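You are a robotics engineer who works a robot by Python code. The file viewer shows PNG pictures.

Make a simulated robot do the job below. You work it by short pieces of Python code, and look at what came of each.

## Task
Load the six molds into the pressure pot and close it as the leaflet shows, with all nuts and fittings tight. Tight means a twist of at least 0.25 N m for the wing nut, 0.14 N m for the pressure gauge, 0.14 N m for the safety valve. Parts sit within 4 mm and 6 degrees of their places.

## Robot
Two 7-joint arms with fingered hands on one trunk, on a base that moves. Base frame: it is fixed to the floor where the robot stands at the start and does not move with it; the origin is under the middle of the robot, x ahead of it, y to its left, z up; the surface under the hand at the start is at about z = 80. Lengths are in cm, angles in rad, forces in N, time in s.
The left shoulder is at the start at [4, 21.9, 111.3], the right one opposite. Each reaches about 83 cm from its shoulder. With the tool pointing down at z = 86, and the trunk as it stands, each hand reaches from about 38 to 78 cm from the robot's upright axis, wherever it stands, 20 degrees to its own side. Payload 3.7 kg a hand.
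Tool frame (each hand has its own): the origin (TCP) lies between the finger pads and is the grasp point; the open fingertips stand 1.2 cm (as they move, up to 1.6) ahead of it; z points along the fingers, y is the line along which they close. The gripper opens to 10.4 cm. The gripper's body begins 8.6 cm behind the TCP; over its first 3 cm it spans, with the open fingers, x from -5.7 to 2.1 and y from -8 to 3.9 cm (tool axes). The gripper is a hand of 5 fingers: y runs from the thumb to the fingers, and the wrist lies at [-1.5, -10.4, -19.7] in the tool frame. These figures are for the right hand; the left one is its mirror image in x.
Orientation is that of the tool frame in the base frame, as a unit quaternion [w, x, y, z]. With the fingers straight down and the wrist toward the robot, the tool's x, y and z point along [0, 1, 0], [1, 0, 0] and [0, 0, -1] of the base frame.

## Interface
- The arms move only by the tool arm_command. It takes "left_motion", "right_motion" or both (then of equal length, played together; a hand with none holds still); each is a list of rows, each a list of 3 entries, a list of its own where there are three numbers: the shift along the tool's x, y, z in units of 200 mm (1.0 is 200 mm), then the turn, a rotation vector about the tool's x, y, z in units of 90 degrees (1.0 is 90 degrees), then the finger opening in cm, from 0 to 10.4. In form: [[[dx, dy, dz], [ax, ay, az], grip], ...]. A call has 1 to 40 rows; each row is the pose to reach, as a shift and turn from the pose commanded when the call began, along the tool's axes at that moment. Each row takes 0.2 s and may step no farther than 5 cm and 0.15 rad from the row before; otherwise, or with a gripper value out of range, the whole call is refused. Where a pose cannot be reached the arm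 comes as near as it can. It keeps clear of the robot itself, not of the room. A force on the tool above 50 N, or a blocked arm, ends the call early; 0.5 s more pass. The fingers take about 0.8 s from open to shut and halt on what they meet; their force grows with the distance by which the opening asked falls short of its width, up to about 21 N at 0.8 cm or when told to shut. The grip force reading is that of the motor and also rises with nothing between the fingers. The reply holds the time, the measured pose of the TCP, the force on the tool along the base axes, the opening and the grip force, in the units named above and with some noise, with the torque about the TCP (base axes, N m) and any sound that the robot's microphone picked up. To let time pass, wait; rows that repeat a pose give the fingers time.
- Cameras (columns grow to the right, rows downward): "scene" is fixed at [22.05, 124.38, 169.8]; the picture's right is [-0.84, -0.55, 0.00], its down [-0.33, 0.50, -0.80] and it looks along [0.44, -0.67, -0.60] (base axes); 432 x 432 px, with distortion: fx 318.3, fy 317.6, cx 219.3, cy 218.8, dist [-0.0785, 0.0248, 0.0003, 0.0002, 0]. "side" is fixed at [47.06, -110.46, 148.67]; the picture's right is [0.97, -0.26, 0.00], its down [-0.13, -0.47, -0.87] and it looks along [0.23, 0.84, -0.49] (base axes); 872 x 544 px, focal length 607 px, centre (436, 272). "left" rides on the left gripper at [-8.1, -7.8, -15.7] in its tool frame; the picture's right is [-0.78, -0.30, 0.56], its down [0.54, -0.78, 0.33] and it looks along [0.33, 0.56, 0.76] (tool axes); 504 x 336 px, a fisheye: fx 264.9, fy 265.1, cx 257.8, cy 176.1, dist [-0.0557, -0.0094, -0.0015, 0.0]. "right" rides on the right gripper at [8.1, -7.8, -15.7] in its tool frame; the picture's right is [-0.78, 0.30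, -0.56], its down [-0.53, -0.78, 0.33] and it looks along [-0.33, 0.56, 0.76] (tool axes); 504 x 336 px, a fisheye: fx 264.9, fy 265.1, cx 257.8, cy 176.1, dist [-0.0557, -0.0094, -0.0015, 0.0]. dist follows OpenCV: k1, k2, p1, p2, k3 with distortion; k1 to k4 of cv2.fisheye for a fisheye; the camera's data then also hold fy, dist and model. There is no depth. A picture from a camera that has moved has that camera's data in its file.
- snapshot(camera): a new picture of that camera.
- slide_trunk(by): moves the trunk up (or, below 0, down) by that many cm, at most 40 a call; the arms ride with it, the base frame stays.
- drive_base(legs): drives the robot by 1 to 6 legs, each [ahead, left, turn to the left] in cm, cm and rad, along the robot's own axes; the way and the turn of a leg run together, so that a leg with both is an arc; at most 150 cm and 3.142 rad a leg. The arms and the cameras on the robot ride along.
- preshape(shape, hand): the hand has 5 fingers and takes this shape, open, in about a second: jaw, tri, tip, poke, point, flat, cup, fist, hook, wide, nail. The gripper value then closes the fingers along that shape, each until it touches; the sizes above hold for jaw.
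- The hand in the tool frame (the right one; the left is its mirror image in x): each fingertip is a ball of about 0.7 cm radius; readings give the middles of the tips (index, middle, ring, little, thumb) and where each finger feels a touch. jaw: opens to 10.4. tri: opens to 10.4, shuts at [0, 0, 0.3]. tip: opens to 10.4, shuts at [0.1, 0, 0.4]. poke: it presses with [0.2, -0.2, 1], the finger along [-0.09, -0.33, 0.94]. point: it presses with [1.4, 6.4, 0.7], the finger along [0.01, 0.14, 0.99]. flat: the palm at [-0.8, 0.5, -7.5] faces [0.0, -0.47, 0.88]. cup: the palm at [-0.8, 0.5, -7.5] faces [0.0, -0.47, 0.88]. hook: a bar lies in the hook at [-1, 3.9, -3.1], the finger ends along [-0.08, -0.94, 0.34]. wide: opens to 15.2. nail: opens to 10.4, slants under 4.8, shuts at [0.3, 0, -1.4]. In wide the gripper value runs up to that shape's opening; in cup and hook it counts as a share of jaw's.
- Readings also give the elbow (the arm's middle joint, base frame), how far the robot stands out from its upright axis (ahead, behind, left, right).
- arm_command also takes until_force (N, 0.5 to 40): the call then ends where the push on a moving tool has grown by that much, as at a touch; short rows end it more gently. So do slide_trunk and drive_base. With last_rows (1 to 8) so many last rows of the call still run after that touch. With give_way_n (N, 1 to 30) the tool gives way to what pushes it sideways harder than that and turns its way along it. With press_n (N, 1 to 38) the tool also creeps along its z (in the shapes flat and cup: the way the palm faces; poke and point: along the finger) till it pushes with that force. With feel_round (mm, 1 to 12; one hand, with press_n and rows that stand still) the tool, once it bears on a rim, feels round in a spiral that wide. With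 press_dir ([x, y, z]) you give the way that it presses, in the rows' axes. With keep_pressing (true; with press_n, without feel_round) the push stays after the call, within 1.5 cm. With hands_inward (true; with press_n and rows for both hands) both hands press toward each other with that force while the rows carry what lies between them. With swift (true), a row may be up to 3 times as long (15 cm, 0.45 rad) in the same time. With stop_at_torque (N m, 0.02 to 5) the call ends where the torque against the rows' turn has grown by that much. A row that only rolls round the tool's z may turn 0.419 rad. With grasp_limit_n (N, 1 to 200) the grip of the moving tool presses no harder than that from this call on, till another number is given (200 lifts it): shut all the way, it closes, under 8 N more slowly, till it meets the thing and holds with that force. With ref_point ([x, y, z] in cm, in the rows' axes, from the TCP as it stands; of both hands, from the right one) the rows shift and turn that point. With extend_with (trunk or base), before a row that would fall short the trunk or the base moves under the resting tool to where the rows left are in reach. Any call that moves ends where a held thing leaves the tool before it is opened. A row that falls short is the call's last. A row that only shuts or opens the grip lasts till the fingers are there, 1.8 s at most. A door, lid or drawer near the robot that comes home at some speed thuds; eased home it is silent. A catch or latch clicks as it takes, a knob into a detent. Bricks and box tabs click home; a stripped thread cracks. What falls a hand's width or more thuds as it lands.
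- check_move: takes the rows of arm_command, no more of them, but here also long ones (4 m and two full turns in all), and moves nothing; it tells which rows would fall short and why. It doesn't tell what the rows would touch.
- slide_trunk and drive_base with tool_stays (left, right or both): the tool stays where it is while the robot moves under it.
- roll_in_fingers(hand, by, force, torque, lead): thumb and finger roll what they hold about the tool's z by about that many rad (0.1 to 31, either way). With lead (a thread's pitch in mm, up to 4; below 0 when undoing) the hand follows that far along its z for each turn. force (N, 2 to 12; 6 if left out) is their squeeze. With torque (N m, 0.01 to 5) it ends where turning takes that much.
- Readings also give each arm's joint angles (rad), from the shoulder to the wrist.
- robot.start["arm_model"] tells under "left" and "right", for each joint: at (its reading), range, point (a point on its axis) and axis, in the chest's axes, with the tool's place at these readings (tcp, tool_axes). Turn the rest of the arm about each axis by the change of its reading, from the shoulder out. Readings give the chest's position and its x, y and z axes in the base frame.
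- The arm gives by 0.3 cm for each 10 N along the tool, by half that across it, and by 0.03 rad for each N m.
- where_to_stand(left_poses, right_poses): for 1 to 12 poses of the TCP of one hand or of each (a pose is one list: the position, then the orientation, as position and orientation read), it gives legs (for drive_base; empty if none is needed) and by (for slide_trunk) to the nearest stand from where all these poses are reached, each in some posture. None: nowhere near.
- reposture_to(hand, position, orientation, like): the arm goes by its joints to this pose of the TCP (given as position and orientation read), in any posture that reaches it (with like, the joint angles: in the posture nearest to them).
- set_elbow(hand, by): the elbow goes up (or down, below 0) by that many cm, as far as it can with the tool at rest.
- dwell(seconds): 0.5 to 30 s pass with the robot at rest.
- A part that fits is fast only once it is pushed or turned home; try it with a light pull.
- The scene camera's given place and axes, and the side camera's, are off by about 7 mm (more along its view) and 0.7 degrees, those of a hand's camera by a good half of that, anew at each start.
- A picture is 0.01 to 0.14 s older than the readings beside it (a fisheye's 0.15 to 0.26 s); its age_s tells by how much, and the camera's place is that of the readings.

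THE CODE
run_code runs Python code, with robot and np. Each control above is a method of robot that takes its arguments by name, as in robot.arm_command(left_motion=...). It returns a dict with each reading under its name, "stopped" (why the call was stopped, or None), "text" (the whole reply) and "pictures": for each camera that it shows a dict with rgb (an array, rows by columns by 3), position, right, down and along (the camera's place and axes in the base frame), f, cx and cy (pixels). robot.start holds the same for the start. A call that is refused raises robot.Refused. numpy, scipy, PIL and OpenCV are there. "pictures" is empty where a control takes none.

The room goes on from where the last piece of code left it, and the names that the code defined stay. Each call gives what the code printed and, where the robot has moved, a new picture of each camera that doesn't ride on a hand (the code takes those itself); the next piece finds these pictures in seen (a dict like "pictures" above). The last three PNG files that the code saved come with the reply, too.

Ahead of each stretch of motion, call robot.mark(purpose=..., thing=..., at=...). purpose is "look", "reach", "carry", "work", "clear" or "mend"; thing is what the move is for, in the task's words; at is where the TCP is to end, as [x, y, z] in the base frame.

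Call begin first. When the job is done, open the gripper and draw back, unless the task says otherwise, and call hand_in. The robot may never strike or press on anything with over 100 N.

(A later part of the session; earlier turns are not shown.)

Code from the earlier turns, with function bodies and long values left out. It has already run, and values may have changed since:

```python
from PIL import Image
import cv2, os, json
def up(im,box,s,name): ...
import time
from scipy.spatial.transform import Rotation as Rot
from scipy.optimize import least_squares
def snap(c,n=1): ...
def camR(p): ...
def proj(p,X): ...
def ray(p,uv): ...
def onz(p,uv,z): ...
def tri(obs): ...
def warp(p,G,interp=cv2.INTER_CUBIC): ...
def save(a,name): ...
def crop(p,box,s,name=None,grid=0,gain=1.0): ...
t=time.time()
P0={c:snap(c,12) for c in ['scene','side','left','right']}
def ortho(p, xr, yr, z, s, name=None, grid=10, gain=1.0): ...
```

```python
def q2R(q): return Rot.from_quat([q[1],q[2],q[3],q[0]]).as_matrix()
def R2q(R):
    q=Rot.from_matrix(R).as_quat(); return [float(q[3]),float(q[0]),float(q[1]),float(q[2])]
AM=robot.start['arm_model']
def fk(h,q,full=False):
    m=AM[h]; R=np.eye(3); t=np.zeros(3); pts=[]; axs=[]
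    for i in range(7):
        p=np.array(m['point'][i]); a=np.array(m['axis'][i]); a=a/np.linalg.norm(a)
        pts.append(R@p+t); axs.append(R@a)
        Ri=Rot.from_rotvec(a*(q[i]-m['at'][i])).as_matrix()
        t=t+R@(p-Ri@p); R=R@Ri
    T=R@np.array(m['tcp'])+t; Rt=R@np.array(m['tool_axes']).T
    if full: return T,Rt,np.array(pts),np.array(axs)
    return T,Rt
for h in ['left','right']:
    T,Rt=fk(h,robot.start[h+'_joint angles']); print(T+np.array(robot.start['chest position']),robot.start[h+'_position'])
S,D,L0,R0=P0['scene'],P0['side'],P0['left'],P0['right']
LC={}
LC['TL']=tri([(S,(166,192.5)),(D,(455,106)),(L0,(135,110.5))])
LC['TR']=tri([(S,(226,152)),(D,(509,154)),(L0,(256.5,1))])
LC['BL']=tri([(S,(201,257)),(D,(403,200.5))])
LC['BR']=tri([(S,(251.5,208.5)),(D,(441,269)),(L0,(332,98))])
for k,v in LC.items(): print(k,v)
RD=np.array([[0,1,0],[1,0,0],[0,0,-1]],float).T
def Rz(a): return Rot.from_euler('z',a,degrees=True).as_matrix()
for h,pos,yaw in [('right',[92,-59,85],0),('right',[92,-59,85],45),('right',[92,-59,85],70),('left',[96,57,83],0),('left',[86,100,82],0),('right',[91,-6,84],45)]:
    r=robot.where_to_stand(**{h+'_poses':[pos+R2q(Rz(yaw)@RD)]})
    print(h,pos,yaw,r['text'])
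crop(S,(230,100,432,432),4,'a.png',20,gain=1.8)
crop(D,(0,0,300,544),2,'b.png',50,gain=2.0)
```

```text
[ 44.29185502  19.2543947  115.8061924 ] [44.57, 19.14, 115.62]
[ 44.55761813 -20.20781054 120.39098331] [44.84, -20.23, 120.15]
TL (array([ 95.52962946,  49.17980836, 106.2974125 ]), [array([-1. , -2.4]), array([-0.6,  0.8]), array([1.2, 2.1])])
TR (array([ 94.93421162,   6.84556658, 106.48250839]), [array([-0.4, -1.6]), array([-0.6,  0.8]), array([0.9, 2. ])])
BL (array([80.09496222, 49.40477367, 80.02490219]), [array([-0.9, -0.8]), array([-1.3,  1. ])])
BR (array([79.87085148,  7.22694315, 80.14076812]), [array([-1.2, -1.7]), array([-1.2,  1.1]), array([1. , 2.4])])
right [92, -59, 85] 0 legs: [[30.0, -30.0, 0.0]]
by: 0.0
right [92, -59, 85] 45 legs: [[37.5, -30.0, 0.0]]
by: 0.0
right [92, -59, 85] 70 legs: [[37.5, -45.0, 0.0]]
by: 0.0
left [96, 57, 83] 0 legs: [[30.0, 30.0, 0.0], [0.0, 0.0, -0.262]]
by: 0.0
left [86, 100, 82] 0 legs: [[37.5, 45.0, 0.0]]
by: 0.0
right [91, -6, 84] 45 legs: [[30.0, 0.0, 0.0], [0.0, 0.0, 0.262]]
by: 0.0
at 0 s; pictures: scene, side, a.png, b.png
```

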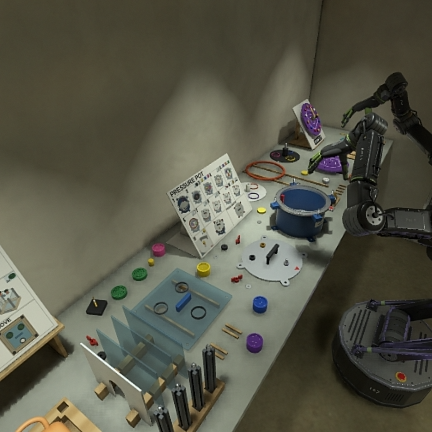

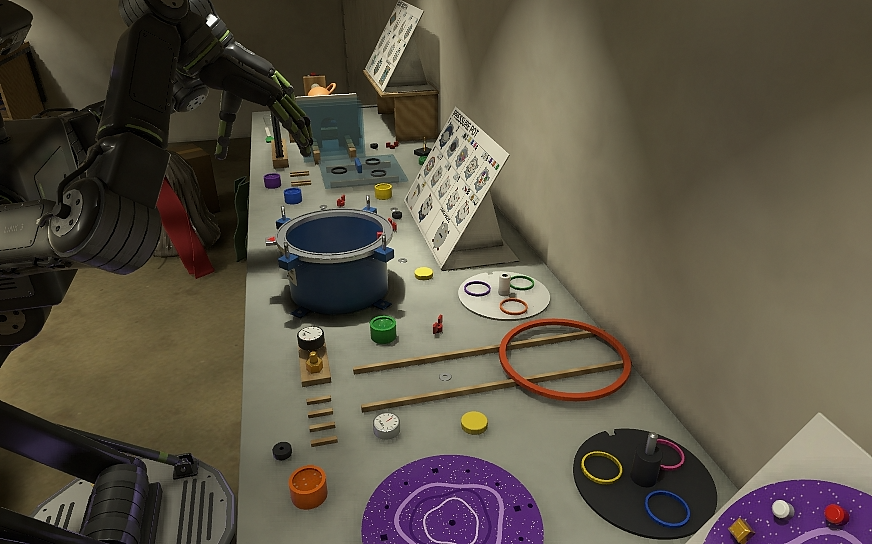

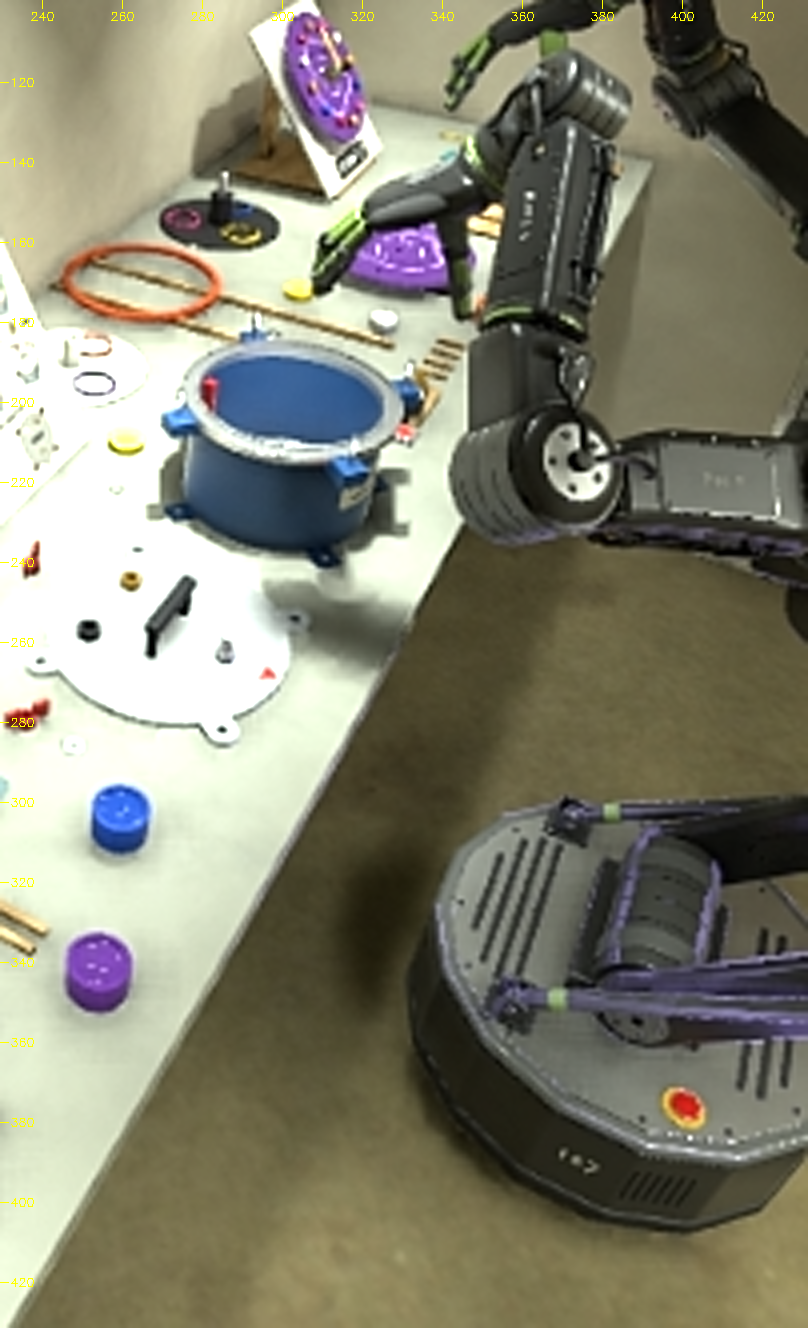

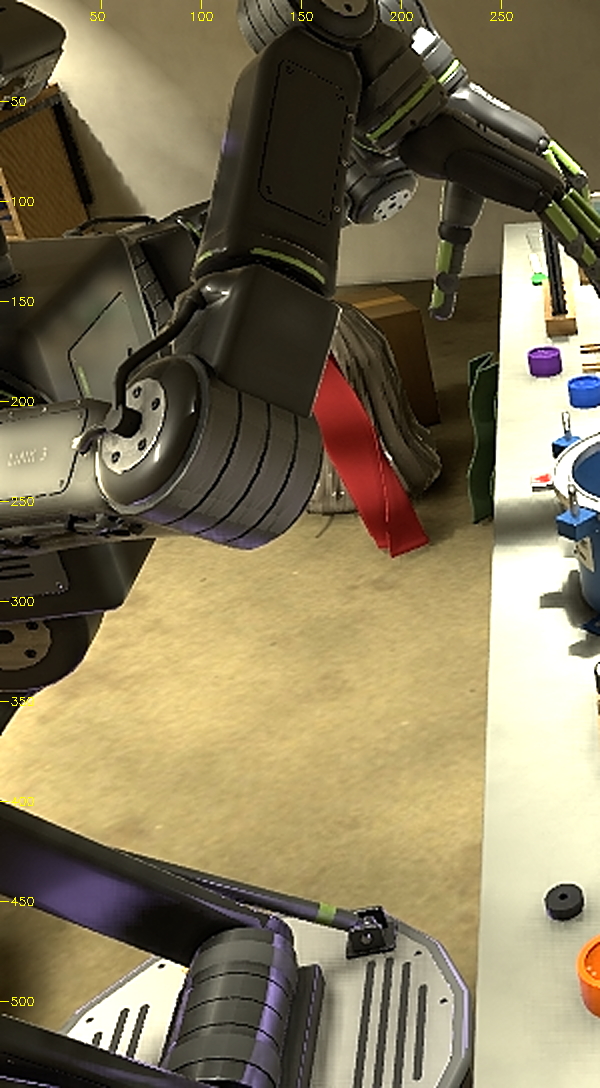

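```python
from scipy.spatial.transform import Slerp
ST={k:v for k,v in robot.start.items() if k not in('pictures','arm_model')}
GR={'left':10.4,'right':10.4}
LOG=[]
def upd(r):
    for k,v in r.items():
        if k!='pictures': ST[k]=v
    LOG.append({k:v for k,v in r.items() if k!='pictures'})
    return r
def pose(h): return np.array(ST[h+'_position'],float), q2R(ST[h+'_orientation'])
def Rx(a): return Rot.from_euler('x',a,degrees=True).as_matrix()
def Ry(a): return Rot.from_euler('y',a,degrees=True).as_matrix()
def ori(yaw=0,pitch=0,roll=0):
    # pitch>0: fingers lean forward (away from the wrist); roll>0: fingers lean to the left
    return Rz(yaw)@Rx(roll)@Ry(-pitch)@RD
def ypr(R):
    e=Rot.from_matrix(R@RD.T).as_euler('ZXY',degrees=True); return np.round([e[0],-e[2],e[1]],2)
def ang(A,B): return np.linalg.norm(Rot.from_matrix(A.T@B).as_rotvec())
def path(p0,R0,g0,wps,step=4.0,rstep=0.13):
    # wps: (p,R,g[,step]) ; None keeps the value
    out=[]
    for w in wps:
        p=p0 if w[0] is None else np.array(w[0],float); R=R0 if w[1] is None else w[1]; g=g0 if w[2] is None else w[2]
        st=w[3] if len(w)>3 else step
        n=max(1,int(np.ceil(max(np.linalg.norm(p-p0)/st,ang(R0,R)/rstep))))
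        rv=Rot.from_matrix(R0.T@R).as_rotvec()
        for i in range(1,n+1):
            s=i/n; out.append((p0+(p-p0)*s,R0@Rot.from_rotvec(rv*s).as_matrix(),g0+(g-g0)*s))
        p0,R0,g0=p,R,g
    return out
def smooth(p0,pl,it=2):
    P=np.array([p0]+[a[0] for a in pl])
    for k in range(it):
        Q=P.copy(); Q[1:-1]=0.25*P[:-2]+0.5*P[1:-1]+0.25*P[2:]; P=Q
    return [(P[i+1],a[1],a[2]) for i,a in enumerate(pl)]
def torows(p0,R0,pl):
    return [[(R0.T@(p-p0)/20).tolist(),(Rot.from_matrix(R0.T@R).as_rotvec()/(np.pi/2)).tolist(),float(g)] for p,R,g in pl]
def plan(h,wps,step=4.0,sm=0,rstep=0.13):
    p0,R0=pose(h); pl=path(p0,R0,GR[h],wps,step,rstep)
    if sm: pl=smooth(p0,pl,sm)
    return torows(p0,R0,pl)
def rep(h,r=None):
    p,R=pose(h)
    print(h,'p',np.round(p,2),'ypr',ypr(R),'F',ST.get(h+'_contact_force'),'T',ST.get(h+'_wrist_torque'),'w',ST[h+'_grip_width'],'gf',ST[h+'_gripper_force'],'q',np.round(ST[h+'_joint angles'],2).tolist())
    if r is not None:
        std=set(robot.start.keys())
        ex={k:v for k,v in r.items() if k not in std}
        if r['stopped'] or ex: print('   stopped:',r['stopped'],ex)
def move(h,wps,step=4.0,sm=0,rstep=0.13,**kw):
    rows=plan(h,wps,step,sm,rstep)
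    r=upd(robot.arm_command(**{h+'_motion':rows},**kw)); GR[h]=rows[-1][2]
    rep(h,r); return r
def chk(h,wps,step=4.0,sm=0):
    rows=plan(h,wps,step,sm); r=robot.check_move(**{h+'_motion':rows}); print(len(rows),'rows:',r['text'])
def chest(base=None,z=None):
    if base is None: return np.array(ST['chest position'],float),np.array(ST['chest axes'],float).T
    return np.array([base[0],base[1],ST['chest position'][2] if z is None else z]),Rz(base[2] if len(base)>2 else 0)
def ik(h,p,R,q0=None,base=None,z=None,margin=0.03):
    c,Rc=chest(base,z); pc=Rc.T@(np.array(p,float)-c); Rr=Rc.T@R
    rg=np.array(AM[h]['range']); lo=rg[:,0]+margin; hi=rg[:,1]-margin
    q0=np.clip(np.array(ST[h+'_joint angles'] if q0 is None else q0,float),lo+1e-3,hi-1e-3)
    def f(q):
        T,Rt=fk(h,q); return np.r_[T-pc,30*Rot.from_matrix(Rt@Rr.T).as_rotvec(),0.15*(q-q0)]
    s=least_squares(f,q0,bounds=(lo,hi),max_nfev=60)
    T,Rt,pts,ax=fk(h,s.x,True)
    return s.x,np.linalg.norm(f(s.x)[:6]),Rc@pts[3]+c,Rc@pts[5]+c
CT={'left':dict(pos=np.array([-8.1,-7.8,-15.7]),R=None),'right':dict(pos=np.array([8.1,-7.8,-15.7]),R=None)}
for h in CT:
    p,R=pose(h); print(h,R.T@(P0[h]['position']-p), np.round(camR(P0[h])@R,4)); CT[h]['R']=camR(P0[h])@R
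def vcam(h,p,R):
    c={k:P0[h][k] for k in('f','fy','cx','cy','dist','model')}
    M=CT[h]['R']@R.T; c.update(position=np.array(p,float)+R@CT[h]['pos'],right=M[0],down=M[1],along=M[2]); return c
LCp=np.array([LC[k][0] for k in('TL','TR','BR','BL')])
nrm=np.cross(LCp[0]-LCp[3],LCp[3]-LCp[2]); nrm/=np.linalg.norm(nrm); print(nrm)
for p,o in [([78,37,108],(0,35,0)),([76,40,106],(0,35,0)),([76,42,104],(0,30,0)),([76,44,106],(10,30,0)),([74,42,104],(0,20,0))]:
    R=ori(*o); c=vcam('left',p,R)
    tips=np.array(p)+np.array(ST['left_fingertips'])@R.T
    print(p,o,'cam',np.round(c['position'],1),np.round(proj(c,LCp)).tolist(),'dist',np.round(np.linalg.norm(LCp-c['position'],axis=1)),'clear',np.round((tips-LCp[0])@nrm,1))
    q,e,el,wr=ik('left',p,R); print('  ',np.round(q,2),round(e,2),np.round(el),np.round(wr))
```

```text
left [ -7.87648292  -7.86216097 -15.64561414] [[-0.7754 -0.2968  0.5574]
 [ 0.5351 -0.7776  0.3303]
 [ 0.3354  0.5544  0.7617]]
right [  8.23891049  -7.85165294 -15.7       ] [[-0.7756  0.2973 -0.5569]
 [-0.5358 -0.7765  0.3316]
 [-0.3338  0.5556  0.7615]]
[-0.86217963  0.00597275  0.50656748]
[78, 37, 108] (0, 35, 0) cam [ 62.6  28.9 116.4] [[212.0, 198.0], [443.0, 38.0], [528.0, 220.0], [309.0, 357.0]] dist [40. 40. 46. 45.] clear [13.3 13.1 13.5 15.3 18.2]
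   [ 1.49  0.67 -1.05  0.86  1.   -0.63  0.2 ] 0.0 [ 30.  40. 110.] [ 58.  38. 118.]
[76, 40, 106] (0, 35, 0) cam [ 60.6  31.9 114.4] [[220.0, 172.0], [440.0, 20.0], [532.0, 194.0], [319.0, 339.0]] dist [40. 43. 46. 43.] clear [14.  13.8 14.2 16.  18.9]
   [ 1.41  0.77 -1.02  0.96  1.03 -0.61  0.18] 0.0 [ 28.  43. 109.] [ 56.  41. 116.]
[76, 42, 104] (0, 30, 0) cam [ 61.4  33.9 113.7] [[213.0, 147.0], [435.0, -4.0], [531.0, 170.0], [322.0, 319.0]] dist [38. 44. 47. 42.] clear [12.5 12.3 12.8 14.5 18.4]
   [ 1.43  0.73 -0.98  0.82  1.14 -0.68  0.  ] 0.0 [ 29.  42. 109.] [ 57.  43. 116.]
[76, 44, 106] (10, 30, 0) cam [ 63.   33.5 115.7] [[251.0, 133.0], [480.0, 1.0], [552.0, 192.0], [343.0, 312.0]] dist [37. 43. 47. 43.] clear [13.6 13.6 14.3 16.2 19.3]
   [ 1.5   0.73 -1.09  0.84  0.92 -0.72  0.34] 0.0 [ 29.  42. 110.] [ 57.  42. 118.]
[74, 42, 104] (0, 20, 0) cam [ 61.3  33.9 116.1] [[197.0, 125.0], [419.0, -23.0], [512.0, 145.0], [313.0, 285.0]] dist [39. 44. 48. 44.] clear [13.5 13.3 13.6 15.2 21. ]
   [ 1.5   0.69 -0.99  0.75  1.16 -0.89 -0.03] 0.01 [ 29.  41. 111.] [ 57.  43. 119.]
at 0 s; pictures: none, as the robot has not moved
```

```python
for i in range(3):
    p=robot.snapshot(camera='left')['pictures']['left']; print(p['position'],p['along'],p['right'])
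poly=np.array([(0,225),(55,218),(115,160),(160,125),(190,124),(250,155),(250,165),(237,175),(215,186),(190,188),(200,208),(243,255),(280,278),(299,300),(290,314),(255,305),(215,290),(165,262),(140,310),(120,336),(0,336)],np.int32)
m=np.full((336,504),255,np.uint8); cv2.fillPoly(m,[poly],0); m[(P0['left']['rgb'].max(-1)<6)]=0
m[0]=m[-1]=0; m[:,0]=m[:,-1]=0
DT=cv2.distanceTransform(m,cv2.DIST_L2,3)
def LP(u,v): return LCp[0]+(LCp[1]-LCp[0])*u+(LCp[3]-LCp[0])*v
need=np.array([LP(u,v) for u in np.linspace(.04,.96,6) for v in np.linspace(.1,.96,5)])
key=np.array([LP(.1,.1),LP(.35,.1),LP(.12,.8),LP(.5,.5)])
rng=np.random.default_rng(0); best=[]
for i in range(60000):
    p=rng.uniform([70,25,92],[90,62,118]); o=rng.uniform([-25,0,-30],[45,65,30]); R=ori(*o); c=vcam('left',p,R)
    uv=proj(c,need)
    if uv.min()<1 or uv[:,0].max()>502 or uv[:,1].max()>334: continue
    if DT[uv[:,1].astype(int),uv[:,0].astype(int)].min()<3: continue
    tips=p+np.array(ST['left_fingertips'])@R.T
    if ((tips-LCp[0])@nrm).min()<5 or tips[:,2].min()<90: continue
    best.append((np.linalg.norm(key-c['position'],axis=1).mean(),p,o))
best.sort(key=lambda a:a[0]); n=0
for d,p,o in best:
    q,e,el,wr=ik('left',p,ori(*o))
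    if e<0.1 and q[3]>0.3:
        print(round(d,1),np.round(p),np.round(o),np.round(q,2),np.round(el),np.round(wr)); n+=1
        if n>6: break
```

```text
[ 36.73  11.33 131.31] [ 0.5533  0.3322 -0.7639] [-0.2975 -0.7777 -0.5537]
[ 36.73  11.33 131.31] [ 0.5533  0.3322 -0.7639] [-0.2975 -0.7777 -0.5537]
[ 36.73  11.33 131.31] [ 0.5533  0.3322 -0.7639] [-0.2975 -0.7777 -0.5537]
35.0 [71. 43. 93.] [  6.  24. -25.] [ 1.08  0.84 -0.75  0.94  1.35 -0.63  0.15] [ 24.  45. 102.] [ 53.  49. 105.]
35.6 [70. 41. 93.] [ 12.  24. -29.] [ 1.06  0.92 -0.88  1.14  1.11 -0.54  0.65] [ 22.  46. 102.] [ 52.  45. 105.]
36.5 [72. 48. 98.] [ -3.  24. -17.] [ 1.38  0.68 -0.63  0.38  1.52 -0.88 -0.56] [ 29.  41. 108.] [ 55.  54. 110.]
36.5 [ 74.  45. 103.] [-19.  58.  29.] [ 1.47  0.88 -1.63  0.67  0.4   0.61  0.72] [ 26.  45. 109.] [ 54.  53. 105.]
36.6 [70. 44. 98.] [  9.  13. -26.] [ 1.3   0.79 -0.76  0.76  1.37 -0.94  0.1 ] [ 27.  44. 106.] [ 54.  51. 112.]
36.6 [ 72.  41. 102.] [ 10.  16. -10.] [ 1.45  0.76 -1.    0.93  1.07 -0.96  0.36] [ 28.  42. 109.] [ 56.  42. 118.]
37.0 [ 71.  35. 103.] [ 32.   5. -16.] [ 1.54  0.64 -1.1   0.96  0.91 -1.25  0.92] [ 31.  39. 111.] [ 58.  34. 121.]
at 0 s; pictures: none, as the robot has not moved
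```

```python
tp=[75,43,104]; R=ori(5,24,-8)
c=vcam('left',tp,R); uv=proj(c,LCp); print(np.round(uv)); print(np.linalg.norm(key-c['position'],axis=1))
chk('left',[(tp,R,None)])
robot.mark(purpose='look',thing='leaflet',at=tp)
r=move('left',[(tp,R,None)])
print(r['text'])
L1=snap('left',16); print(L1['position'], vcam('left',*pose('left'))['position'])
crop(L1,(0,0,504,336),3,'a.png',20)
```

```text
[[217. 117.]
 [461.  11.]
 [521. 193.]
 [304. 299.]]
[35.50907774 34.04907713 38.39918277 34.99102288]
11 rows: every row is in reach
left fingertips at the last pose, as now bent (base frame): [[80.3, 43.3, 106.4], [80.3, 45.0, 106.1], [80.0, 46.7, 106.2], [78.8, 48.3, 107.6], [69.6, 42.3, 101.6]]
left p [ 75.02  43.29 104.05] ypr [ 5.01 23.91 -7.7 ] F [-0.2, -0.9, -0.5] T [0.0, 0.0, 0.0] w 10.39 gf 0.0 q [1.47, 0.73, -0.96, 0.77, 1.16, -0.81, 0.11]
   stopped: None {"left joints allow a turn about the tool's z of": [0.349, -1.222]}
clock: 3.3
left_position: [75.02, 43.29, 104.05]
left_orientation: [0.188, 0.649, 0.729, 0.108]
left_contact_force: [-0.2, -0.9, -0.5]
left_wrist_torque: [0.0, 0.0, 0.0]
left_grip_width: 10.39
left_gripper_force: 0.0
left_shape: jaw
left_fingertips: [[-0.58, 5.8, 0.26], [1.1, 5.87, 0.46], [2.76, 5.92, -0.06], [4.25, 5.72, -1.87], [0.01, -5.85, 0.15]]
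left_joint angles: [1.468, 0.726, -0.963, 0.773, 1.157, -0.806, 0.106]
left_elbow: [28.79, 41.71, 109.9]
right_position: [44.78, -20.12, 120.08]
right_orientation: [-0.001, 0.708, 0.707, -0.001]
right_contact_force: [0.2, 0.4, 0.1]
right_wrist_torque: [0.04, 0.04, -0.01]
right_grip_width: 10.37
right_gripper_force: 0.1
right_shape: jaw
right_fingertips: [[0.64, 5.81, 0.26], [-1.1, 5.9, 0.43], [-2.89, 5.88, -0.01], [-4.31, 5.67, -1.95], [0.06, -5.81, 0.22]]
right_joint angles: [1.873, 0.724, -0.93, 1.775, -1.761, 2.012, -2.217]
right_elbow: [27.18, -41.57, 119.89]
left joints allow a turn about the tool's z of: [0.349, -1.222]
trunk travel left (down, up): [-35.0, 12.1]
robot x, y, heading: [0.34, 0.34, 0.003]
stands out: [81.5, 37.3, 50.4, 49.5]
chest position: [0.37, 0.12, 111.22]
chest axes: [[1.0, 0.0, -0.0026], [0.0, 1.0, -0.0006], [0.0026, 0.0006, 1.0]]
[ 62.05  35.5  116.19] [ 62.14836413  35.60824238 116.22586095]
at 3 s; pictures: scene, side, a.png
```

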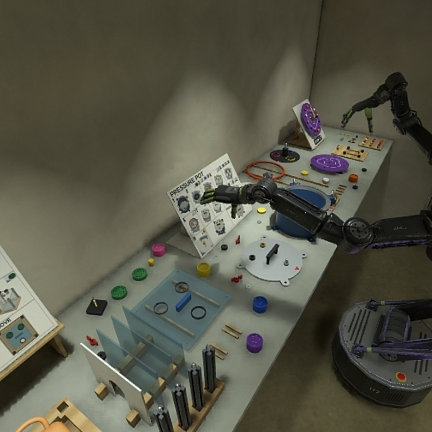

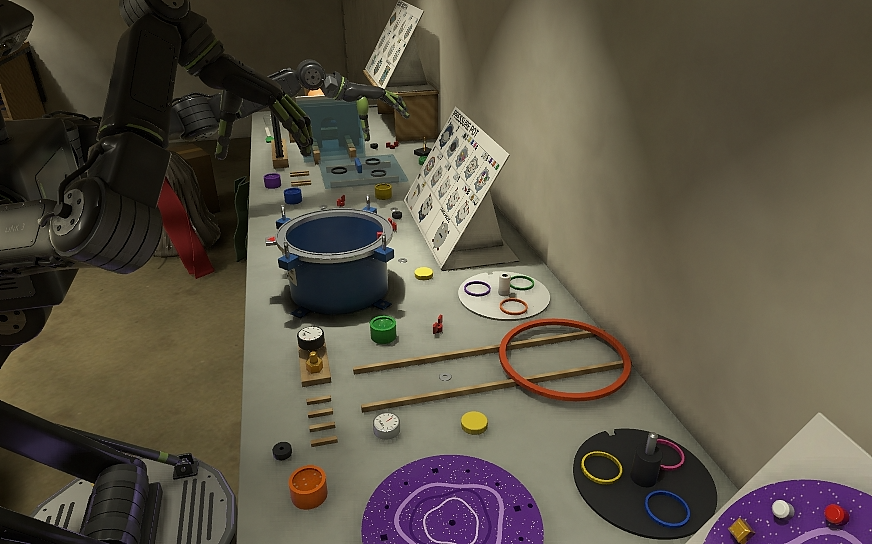

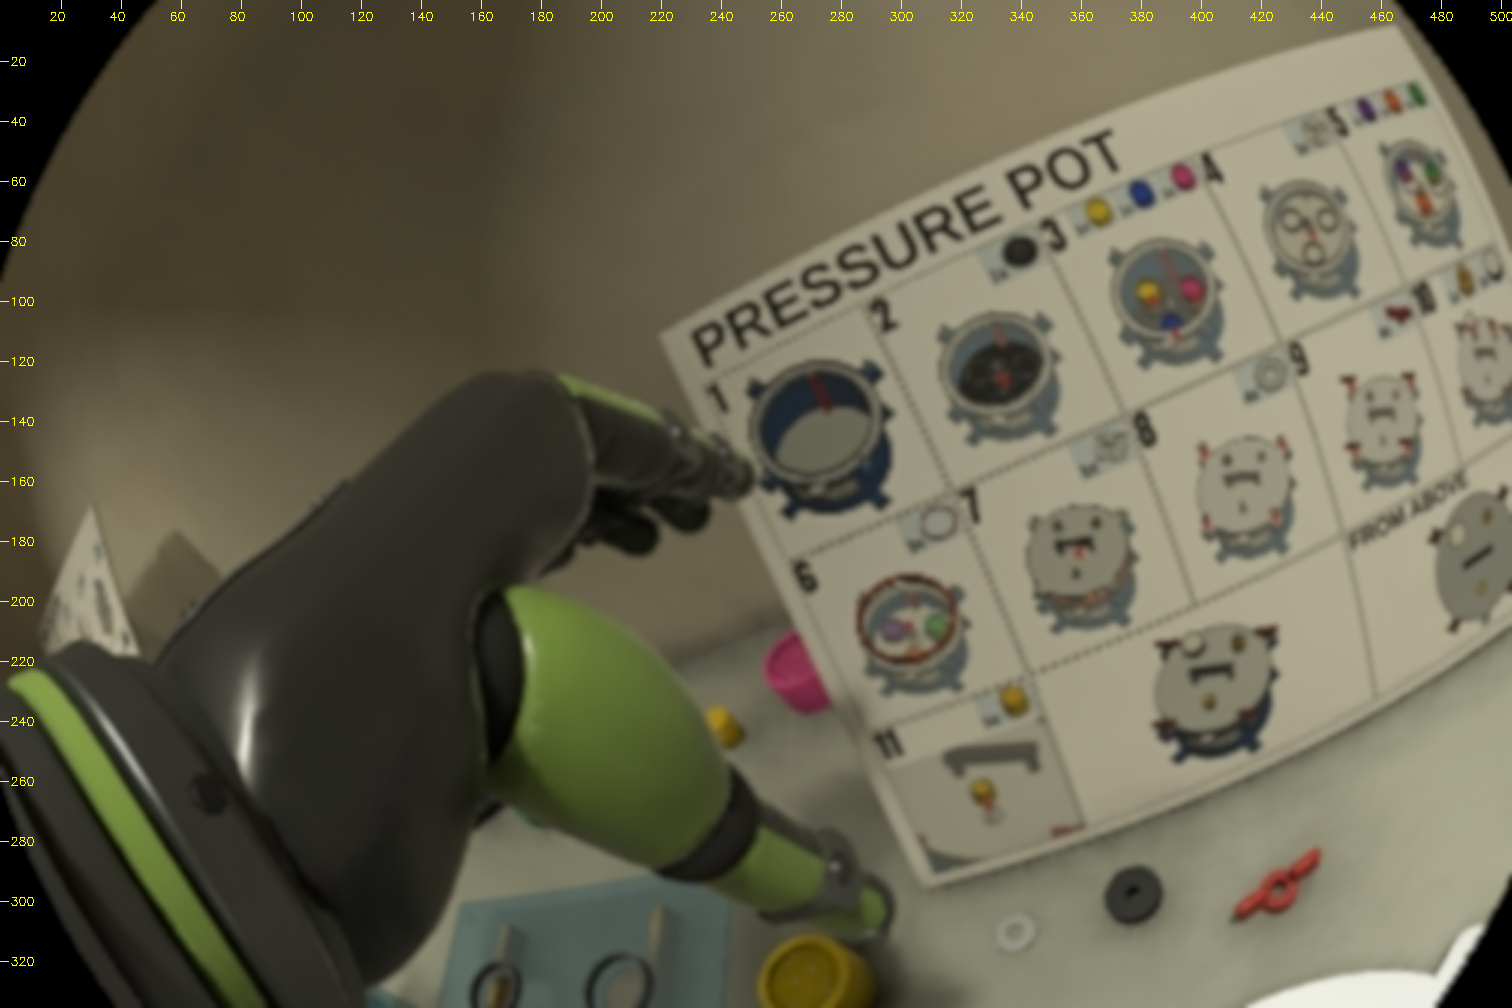

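```python
def sharpen(p,sig=1.15,k=0.004):
    im=p['f32']; pad=16; a=np.pad(im,((pad,pad),(pad,pad),(0,0)),mode='reflect')
    fy=np.fft.fftfreq(a.shape[0])[:,None]; fx=np.fft.fftfreq(a.shape[1])[None,:]
    H=np.exp(-2*np.pi**2*sig**2*(fx**2+fy**2)); W=H/(H*H+k)*(1+k)
    o=np.real(np.fft.ifft2(np.fft.fft2(a,axes=(0,1))*W[...,None],axes=(0,1)))[pad:-pad,pad:-pad]
    q=dict(p); q['f32']=o.astype(np.float32); return q
u,v=np.meshgrid(np.linspace(-.02,1.03,1600),np.linspace(-.02,1.02,1130))
G=LCp[0]+(LCp[1]-LCp[0])*u[...,None]+(LCp[3]-LCp[0])*v[...,None]
save(warp(sharpen(L1,1.1,0.01),G,cv2.INTER_LANCZOS4)*1.35,'a.png')
```

```text
at 3 s; pictures: a.png
```

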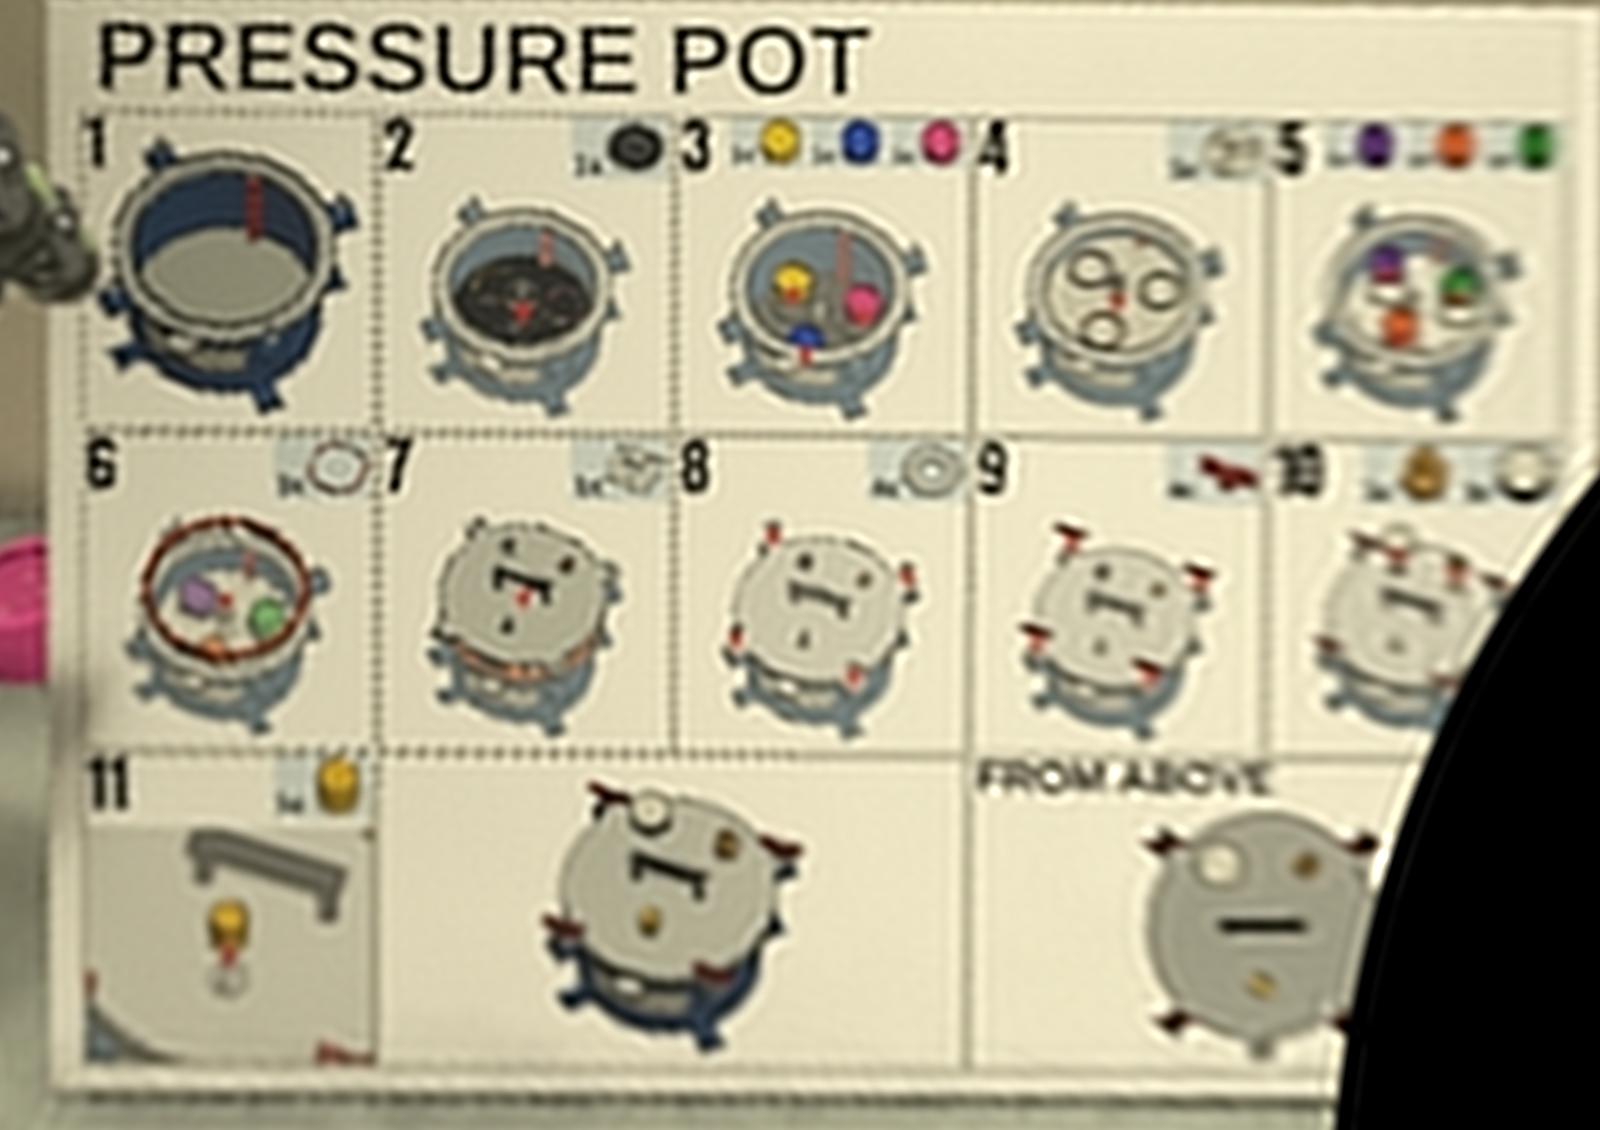

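```python
PICS={'S0':S,'D0':D,'L0':L0,'R0':R0,'L1':L1}
CAL={c:np.zeros(6) for c in('scene','side','left','right')}   # dpos (cam axes, cm), drot (cam axes, deg)
PCOR={}
def corr(p,c=None,d=None):
    c=CAL[p['name']] if c is None else c
    if d is not None: c=c+d
    q=dict(p); M=camR(p)
    q['position']=np.array(p['position'])+M.T@c[:3]
    M2=Rot.from_rotvec(np.radians(c[3:6])).as_matrix()@M
    q['right'],q['down'],q['along']=M2; return q
def C(k): return corr(PICS[k],d=PCOR.get(k))
def view(p,X,half,n=120):
    # virtual pinhole patch looking at X, upright, half = half size in cm at X
    X=np.array(X,float); d=X-np.array(p['position']); d/=np.linalg.norm(d)
    r=np.cross(d,[0,0,1]); r/=np.linalg.norm(r); dn=np.cross(d,r)
    s=np.linspace(-half,half,n); G=X+s[None,:,None]*r+s[:,None,None]*dn
    return warp(p,G),G
def blob(p,X,half,mode='chroma',n=100):
    a,G=view(p,X,half,n); a=np.maximum(a,1)
    bd=np.concatenate([a[0],a[-1],a[:,0],a[:,-1]]); bg=np.median(bd,0)
    if mode=='chroma':
        u=bg/np.linalg.norm(bg); w=np.linalg.norm(a-(a@u)[...,None]*u,axis=-1)/(np.linalg.norm(a,axis=-1)*0.5+0.5*np.linalg.norm(bg))
    elif mode=='dark': w=np.maximum(bg.mean()-a.mean(-1),0)
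    elif mode=='bright': w=np.maximum(a.mean(-1)-bg.mean(),0)
    else: w=np.linalg.norm(a-bg,axis=-1)
    th=np.percentile(w,98)*0.5; m=(w>th).astype(np.uint8)
    k,lab,stt,cen=cv2.connectedComponentsWithStats(m)
    sc=[stt[i,4]/(1+(np.hypot(*(cen[i]-n/2))/(n*.2))**2) for i in range(1,k)]
    i=1+int(np.argmax(sc)); pts=np.argwhere(lab==i)[:,::-1].astype(np.int32)
    hull=cv2.convexHull(pts); M=cv2.moments(hull); cx,cy=M['m10']/M['m00'],M['m01']/M['m00']
    Xc=G[0,0]+(G[0,-1]-G[0,0])*cx/(n-1)+(G[-1,0]-G[0,0])*cy/(n-1)
    im=np.ascontiguousarray(np.clip(a,0,255).astype(np.uint8)); cv2.polylines(im,[hull],True,(0,255,255),1); cv2.drawMarker(im,(int(round(cx)),int(round(cy))),(255,0,255),cv2.MARKER_CROSS,7,1)
    return proj(p,Xc),im
def montage(ims,labs,cols,name):
    h,w=ims[0].shape[:2]; rows=(len(ims)+cols-1)//cols; A=np.zeros((rows*h,cols*w,3),np.uint8)
    for i,(im,l) in enumerate(zip(ims,labs)):
        im=np.ascontiguousarray(np.clip(im,0,255).astype(np.uint8)); cv2.putText(im,l,(1,10),0,0.36,(255,255,0),1); A[i//cols*h:i//cols*h+h,i%cols*w:i%cols*w+w]=im
    save(A,name)
FE={'yd1':([75.3,6.3,80.5],3.5,'chroma','S0 D0'),'yd2':([72,-42.3,80.5],3.5,'chroma','S0 D0 R0 L0'),
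'green':([62.4,-14.3,81.7],4.5,'chroma','D0 R0 L0'),'orange':([45.2,-49.3,81.7],4.5,'chroma','D0'),
'blue':([48.3,58.3,81.7],4.5,'chroma','S0 D0 L0'),'purple':([43,72.5,81.7],4.5,'chroma','S0 D0 L0'),'yellow':([74.5,55.3,81.7],4.5,'chroma','S0 D0'),
'cap':([94.7,63,81],2.5,'chroma','S0'),
'rP':([85.7,-3.2,80.7],4.2,'chroma','S0 D0 R0 L0'),'rO':([90.7,-12,80.7],4.2,'chroma','D0 R0 L0'),'rG':([96,-3.2,80.7],4.2,'chroma','D0 R0 L0'),
'w1':([72,14.8,80.1],2,'dark','S0 D0'),'w2':([70.7,-29.6,80.1],2,'dark','D0 R0 L0'),
'knob':([75.8,39.3,80.7],3,'dark','S0 D0 R0 L1'),'knob2':([42,-40,80.7],3,'dark','D0'),
'pB':([62.3,38.7,81],2.6,'dark','S0 R0 L0'),'pY':([62.3,29.5,81],2.6,'chroma','S0 R0 L0'),'tri':([44.8,34.6,80.6],2.2,'chroma','S0 L0'),
'nB':([73,32.5,80.8],4,'chroma','S0 R0 L0 L1'),'nA':([73.8,-15,80.8],4,'chroma','D0 R0 L0'),'nC':([61.6,52,80.8],4,'chroma','S0 D0'),
'rY':([87,-56,80.7],4.2,'chroma','S0 D0'),
}
OBS={}; ims=[];labs=[]
for f,(X,hf,md,pk) in FE.items():
    for k in pk.split():
        uv,im=blob(C(k),X,hf*1.15,md); OBS[(f,k)]=uv; ims.append(im); labs.append(f+' '+k)
montage(ims,labs,12,'a.png')
```

```text
at 3 s; pictures: a.png
```

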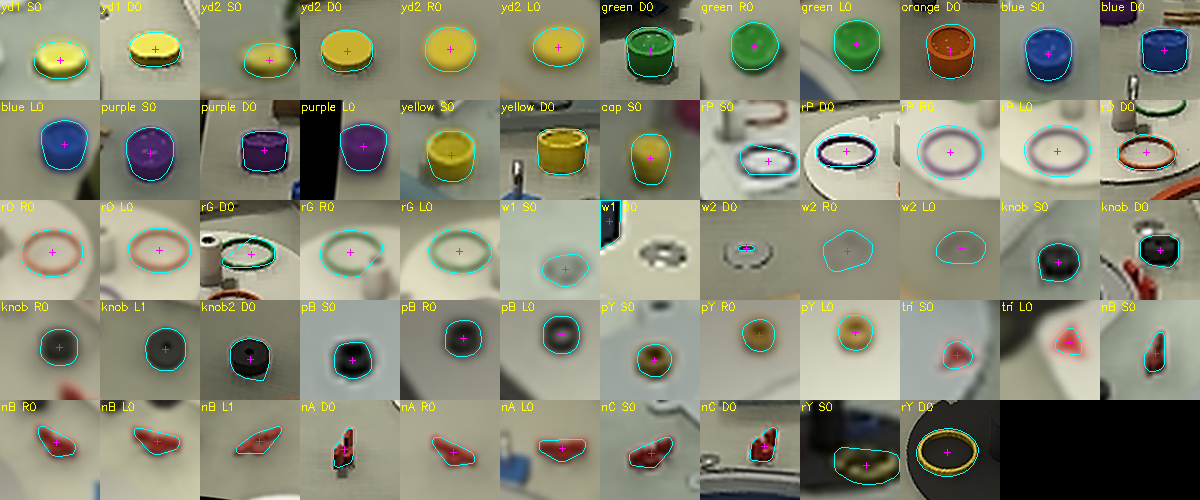

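```python
from scipy.sparse import lil_matrix
for bad in [('w1','D0'),('w2','D0'),('rP','S0'),('rY','S0'),('yd2','S0'),('knob','S0'),('knob2','D0'),('purple','L0')]: OBS.pop(bad,None)
for f in ['nA','nB','nC']:
    for k in list(OBS):
        if k[0]==f: OBS.pop(k)
PT={f:np.array(v[0],float) for f,v in FE.items()}
for f,obs in {'TL':{'S0':(166,192.5),'D0':(455,106),'L0':(135,110.5),'L1':(219.3,110.7)},'TR':{'S0':(226,152),'D0':(509,154),'L0':(256.5,1),'L1':(464.5,7.5)},'BL':{'S0':(201,257),'D0':(403,200.5),'L1':(308,295)},'BR':{'S0':(251.5,208.5),'D0':(441,269),'L0':(332,98),'R0':(134,78)}}.items():
    PT[f]=LC[f][0].copy()
    for k,uv in obs.items(): OBS[(f,k)]=np.array(uv,float)
SIG={f:1.0 for f in('TL','TR','BL','BR')}
ZPRI={}
def ba(verbose=True,ps=(0.06,0.08)):
    from collections import Counter
    cnt=Counter(f for f,k in OBS); fs=[f for f in PT if cnt[f]>=2]
    ob=[(f,k) for f,k in OBS if f in fs]
    pk=sorted({k for f,k in ob}); hp=[k for k in pk if PICS[k]['name'] in('left','right')]
    cams=list(CAL); idx={}; x0=[]
    for c in cams: idx['c',c]=len(x0); x0+=list(CAL[c])
    for k in hp: idx['p',k]=len(x0); x0+=list(PCOR.get(k,np.zeros(6)))
    for f in fs: idx['f',f]=len(x0); x0+=list(PT[f])
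    byp={k:[f for f,kk in ob if kk==k] for k in pk}
    def res(x,sp=None):
        out=[]; n=0
        def dep(m,*keys):
            nonlocal n
            if sp is not None:
                for key,l in keys: sp[n:n+m,idx[key]:idx[key]+l]=1
            n+=m
        for k in pk:
            p=PICS[k]; i=idx['c',p['name']]; d=x[idx['p',k]:idx['p',k]+6] if k in hp else None
            q=corr(p,x[i:i+6],d); X=np.array([x[idx['f',f]:idx['f',f]+3] for f in byp[k]])
            e=(proj(q,X)-np.array([OBS[f,k] for f in byp[k]]))/np.array([SIG.get(f,0.35) for f in byp[k]])[:,None]
            out.append(e.ravel())
            for f in byp[k]: dep(2,(('c',p['name']),6),(('f',f),3),*([(('p',k),6)] if k in hp else []))
        for c in cams:
            s=0.3 if c in('left','right') else 0.6; out.append(x[idx['c',c]:idx['c',c]+6]/s); dep(6,(('c',c),6))
        for k in hp: out.append(x[idx['p',k]:idx['p',k]+6]/np.repeat(ps,3)); dep(6,(('p',k),6))
        for f,(z,s) in ZPRI.items():
            if f in fs: out.append([(x[idx['f',f]+2]-z)/s]); dep(1,(('f',f),3))
        return np.concatenate(out)
    x0=np.array(x0); m=len(res(x0)); sp=lil_matrix((m,len(x0))); res(x0,sp)
    from scipy.optimize._numdiff import approx_derivative,group_columns
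    sp=sp.tocsr(); grp=group_columns(sp); x=x0
    for it in range(8):
        r=res(x); J=approx_derivative(res,x,method='2-point',sparsity=(sp,grp),abs_step=1e-5).toarray()
        w=1/np.sqrt(1+(r/2.0)**2) if it>1 else np.ones(m)
        H=(J*w[:,None]).T@(J*w[:,None]); x=x-np.linalg.solve(H+1e-6*np.eye(len(x)),(J*w[:,None]).T@(r*w))
    sd=np.sqrt(np.diag(np.linalg.inv(H+1e-6*np.eye(len(x)))))
    for c in cams: CAL[c]=x[idx['c',c]:idx['c',c]+6].copy()
    for k in hp: PCOR[k]=x[idx['p',k]:idx['p',k]+6].copy()
    for f in fs: PT[f]=x[idx['f',f]:idx['f',f]+3].copy()
    for c in cams: print(c,np.round(CAL[c],2),'sd',np.round(sd[idx['c',c]:idx['c',c]+6],2))
    es={(f,k):proj(C(k),PT[f])-OBS[f,k] for f,k in ob}
    print('rms',np.round(np.sqrt(np.mean([e@e/2 for e in es.values()])),3),'big',[(k,np.round(e,1).tolist()) for k,e in es.items() if np.linalg.norm(e)>3*SIG.get(k[0],.35)])
    if verbose: print('; '.join(f"{f} {np.round(PT[f],2).tolist()}" for f in fs))
ba()
crop(D,(560,400,872,544),4,'a.png',10,gain=1.4)
crop(S,(260,90,350,180),9,'b.png',10,gain=1.4)
```

```text
scene [-0.1  -0.34  1.36 -0.55  0.12 -0.54] sd [0.52 0.56 0.59 0.26 0.24 0.33]
side [-0.   -0.04  0.46 -0.11  0.13 -0.14] sd [0.41 0.51 0.51 0.2  0.17 0.26]
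left [ 0.01 -0.04  0.22  0.1  -0.    0.14] sd [0.23 0.23 0.23 0.21 0.2  0.18]
right [ 0.04  0.16 -0.24  0.15 -0.07 -0.17] sd [0.24 0.25 0.23 0.22 0.21 0.17]
rms 0.301 big []
yd1 [75.32, 5.91, 81.12]; yd2 [71.4, -42.31, 81.02]; green [62.17, -14.88, 82.36]; blue [49.66, 57.9, 82.33]; purple [44.34, 71.92, 82.37]; yellow [75.35, 54.55, 82.25]; rP [84.77, -3.58, 81.27]; rO [89.72, -12.45, 81.16]; rG [95.43, -3.71, 80.81]; w2 [70.21, -29.57, 80.48]; knob [75.96, 38.24, 81.49]; pB [63.08, 38.52, 81.79]; pY [62.93, 29.53, 81.94]; tri [45.73, 34.21, 81.33]; TL [95.3, 48.58, 106.97]; TR [94.62, 6.66, 107.02]; BL [80.21, 48.52, 81.11]; BR [79.94, 7.08, 80.98]
at 3 s; pictures: a.png, b.png
```

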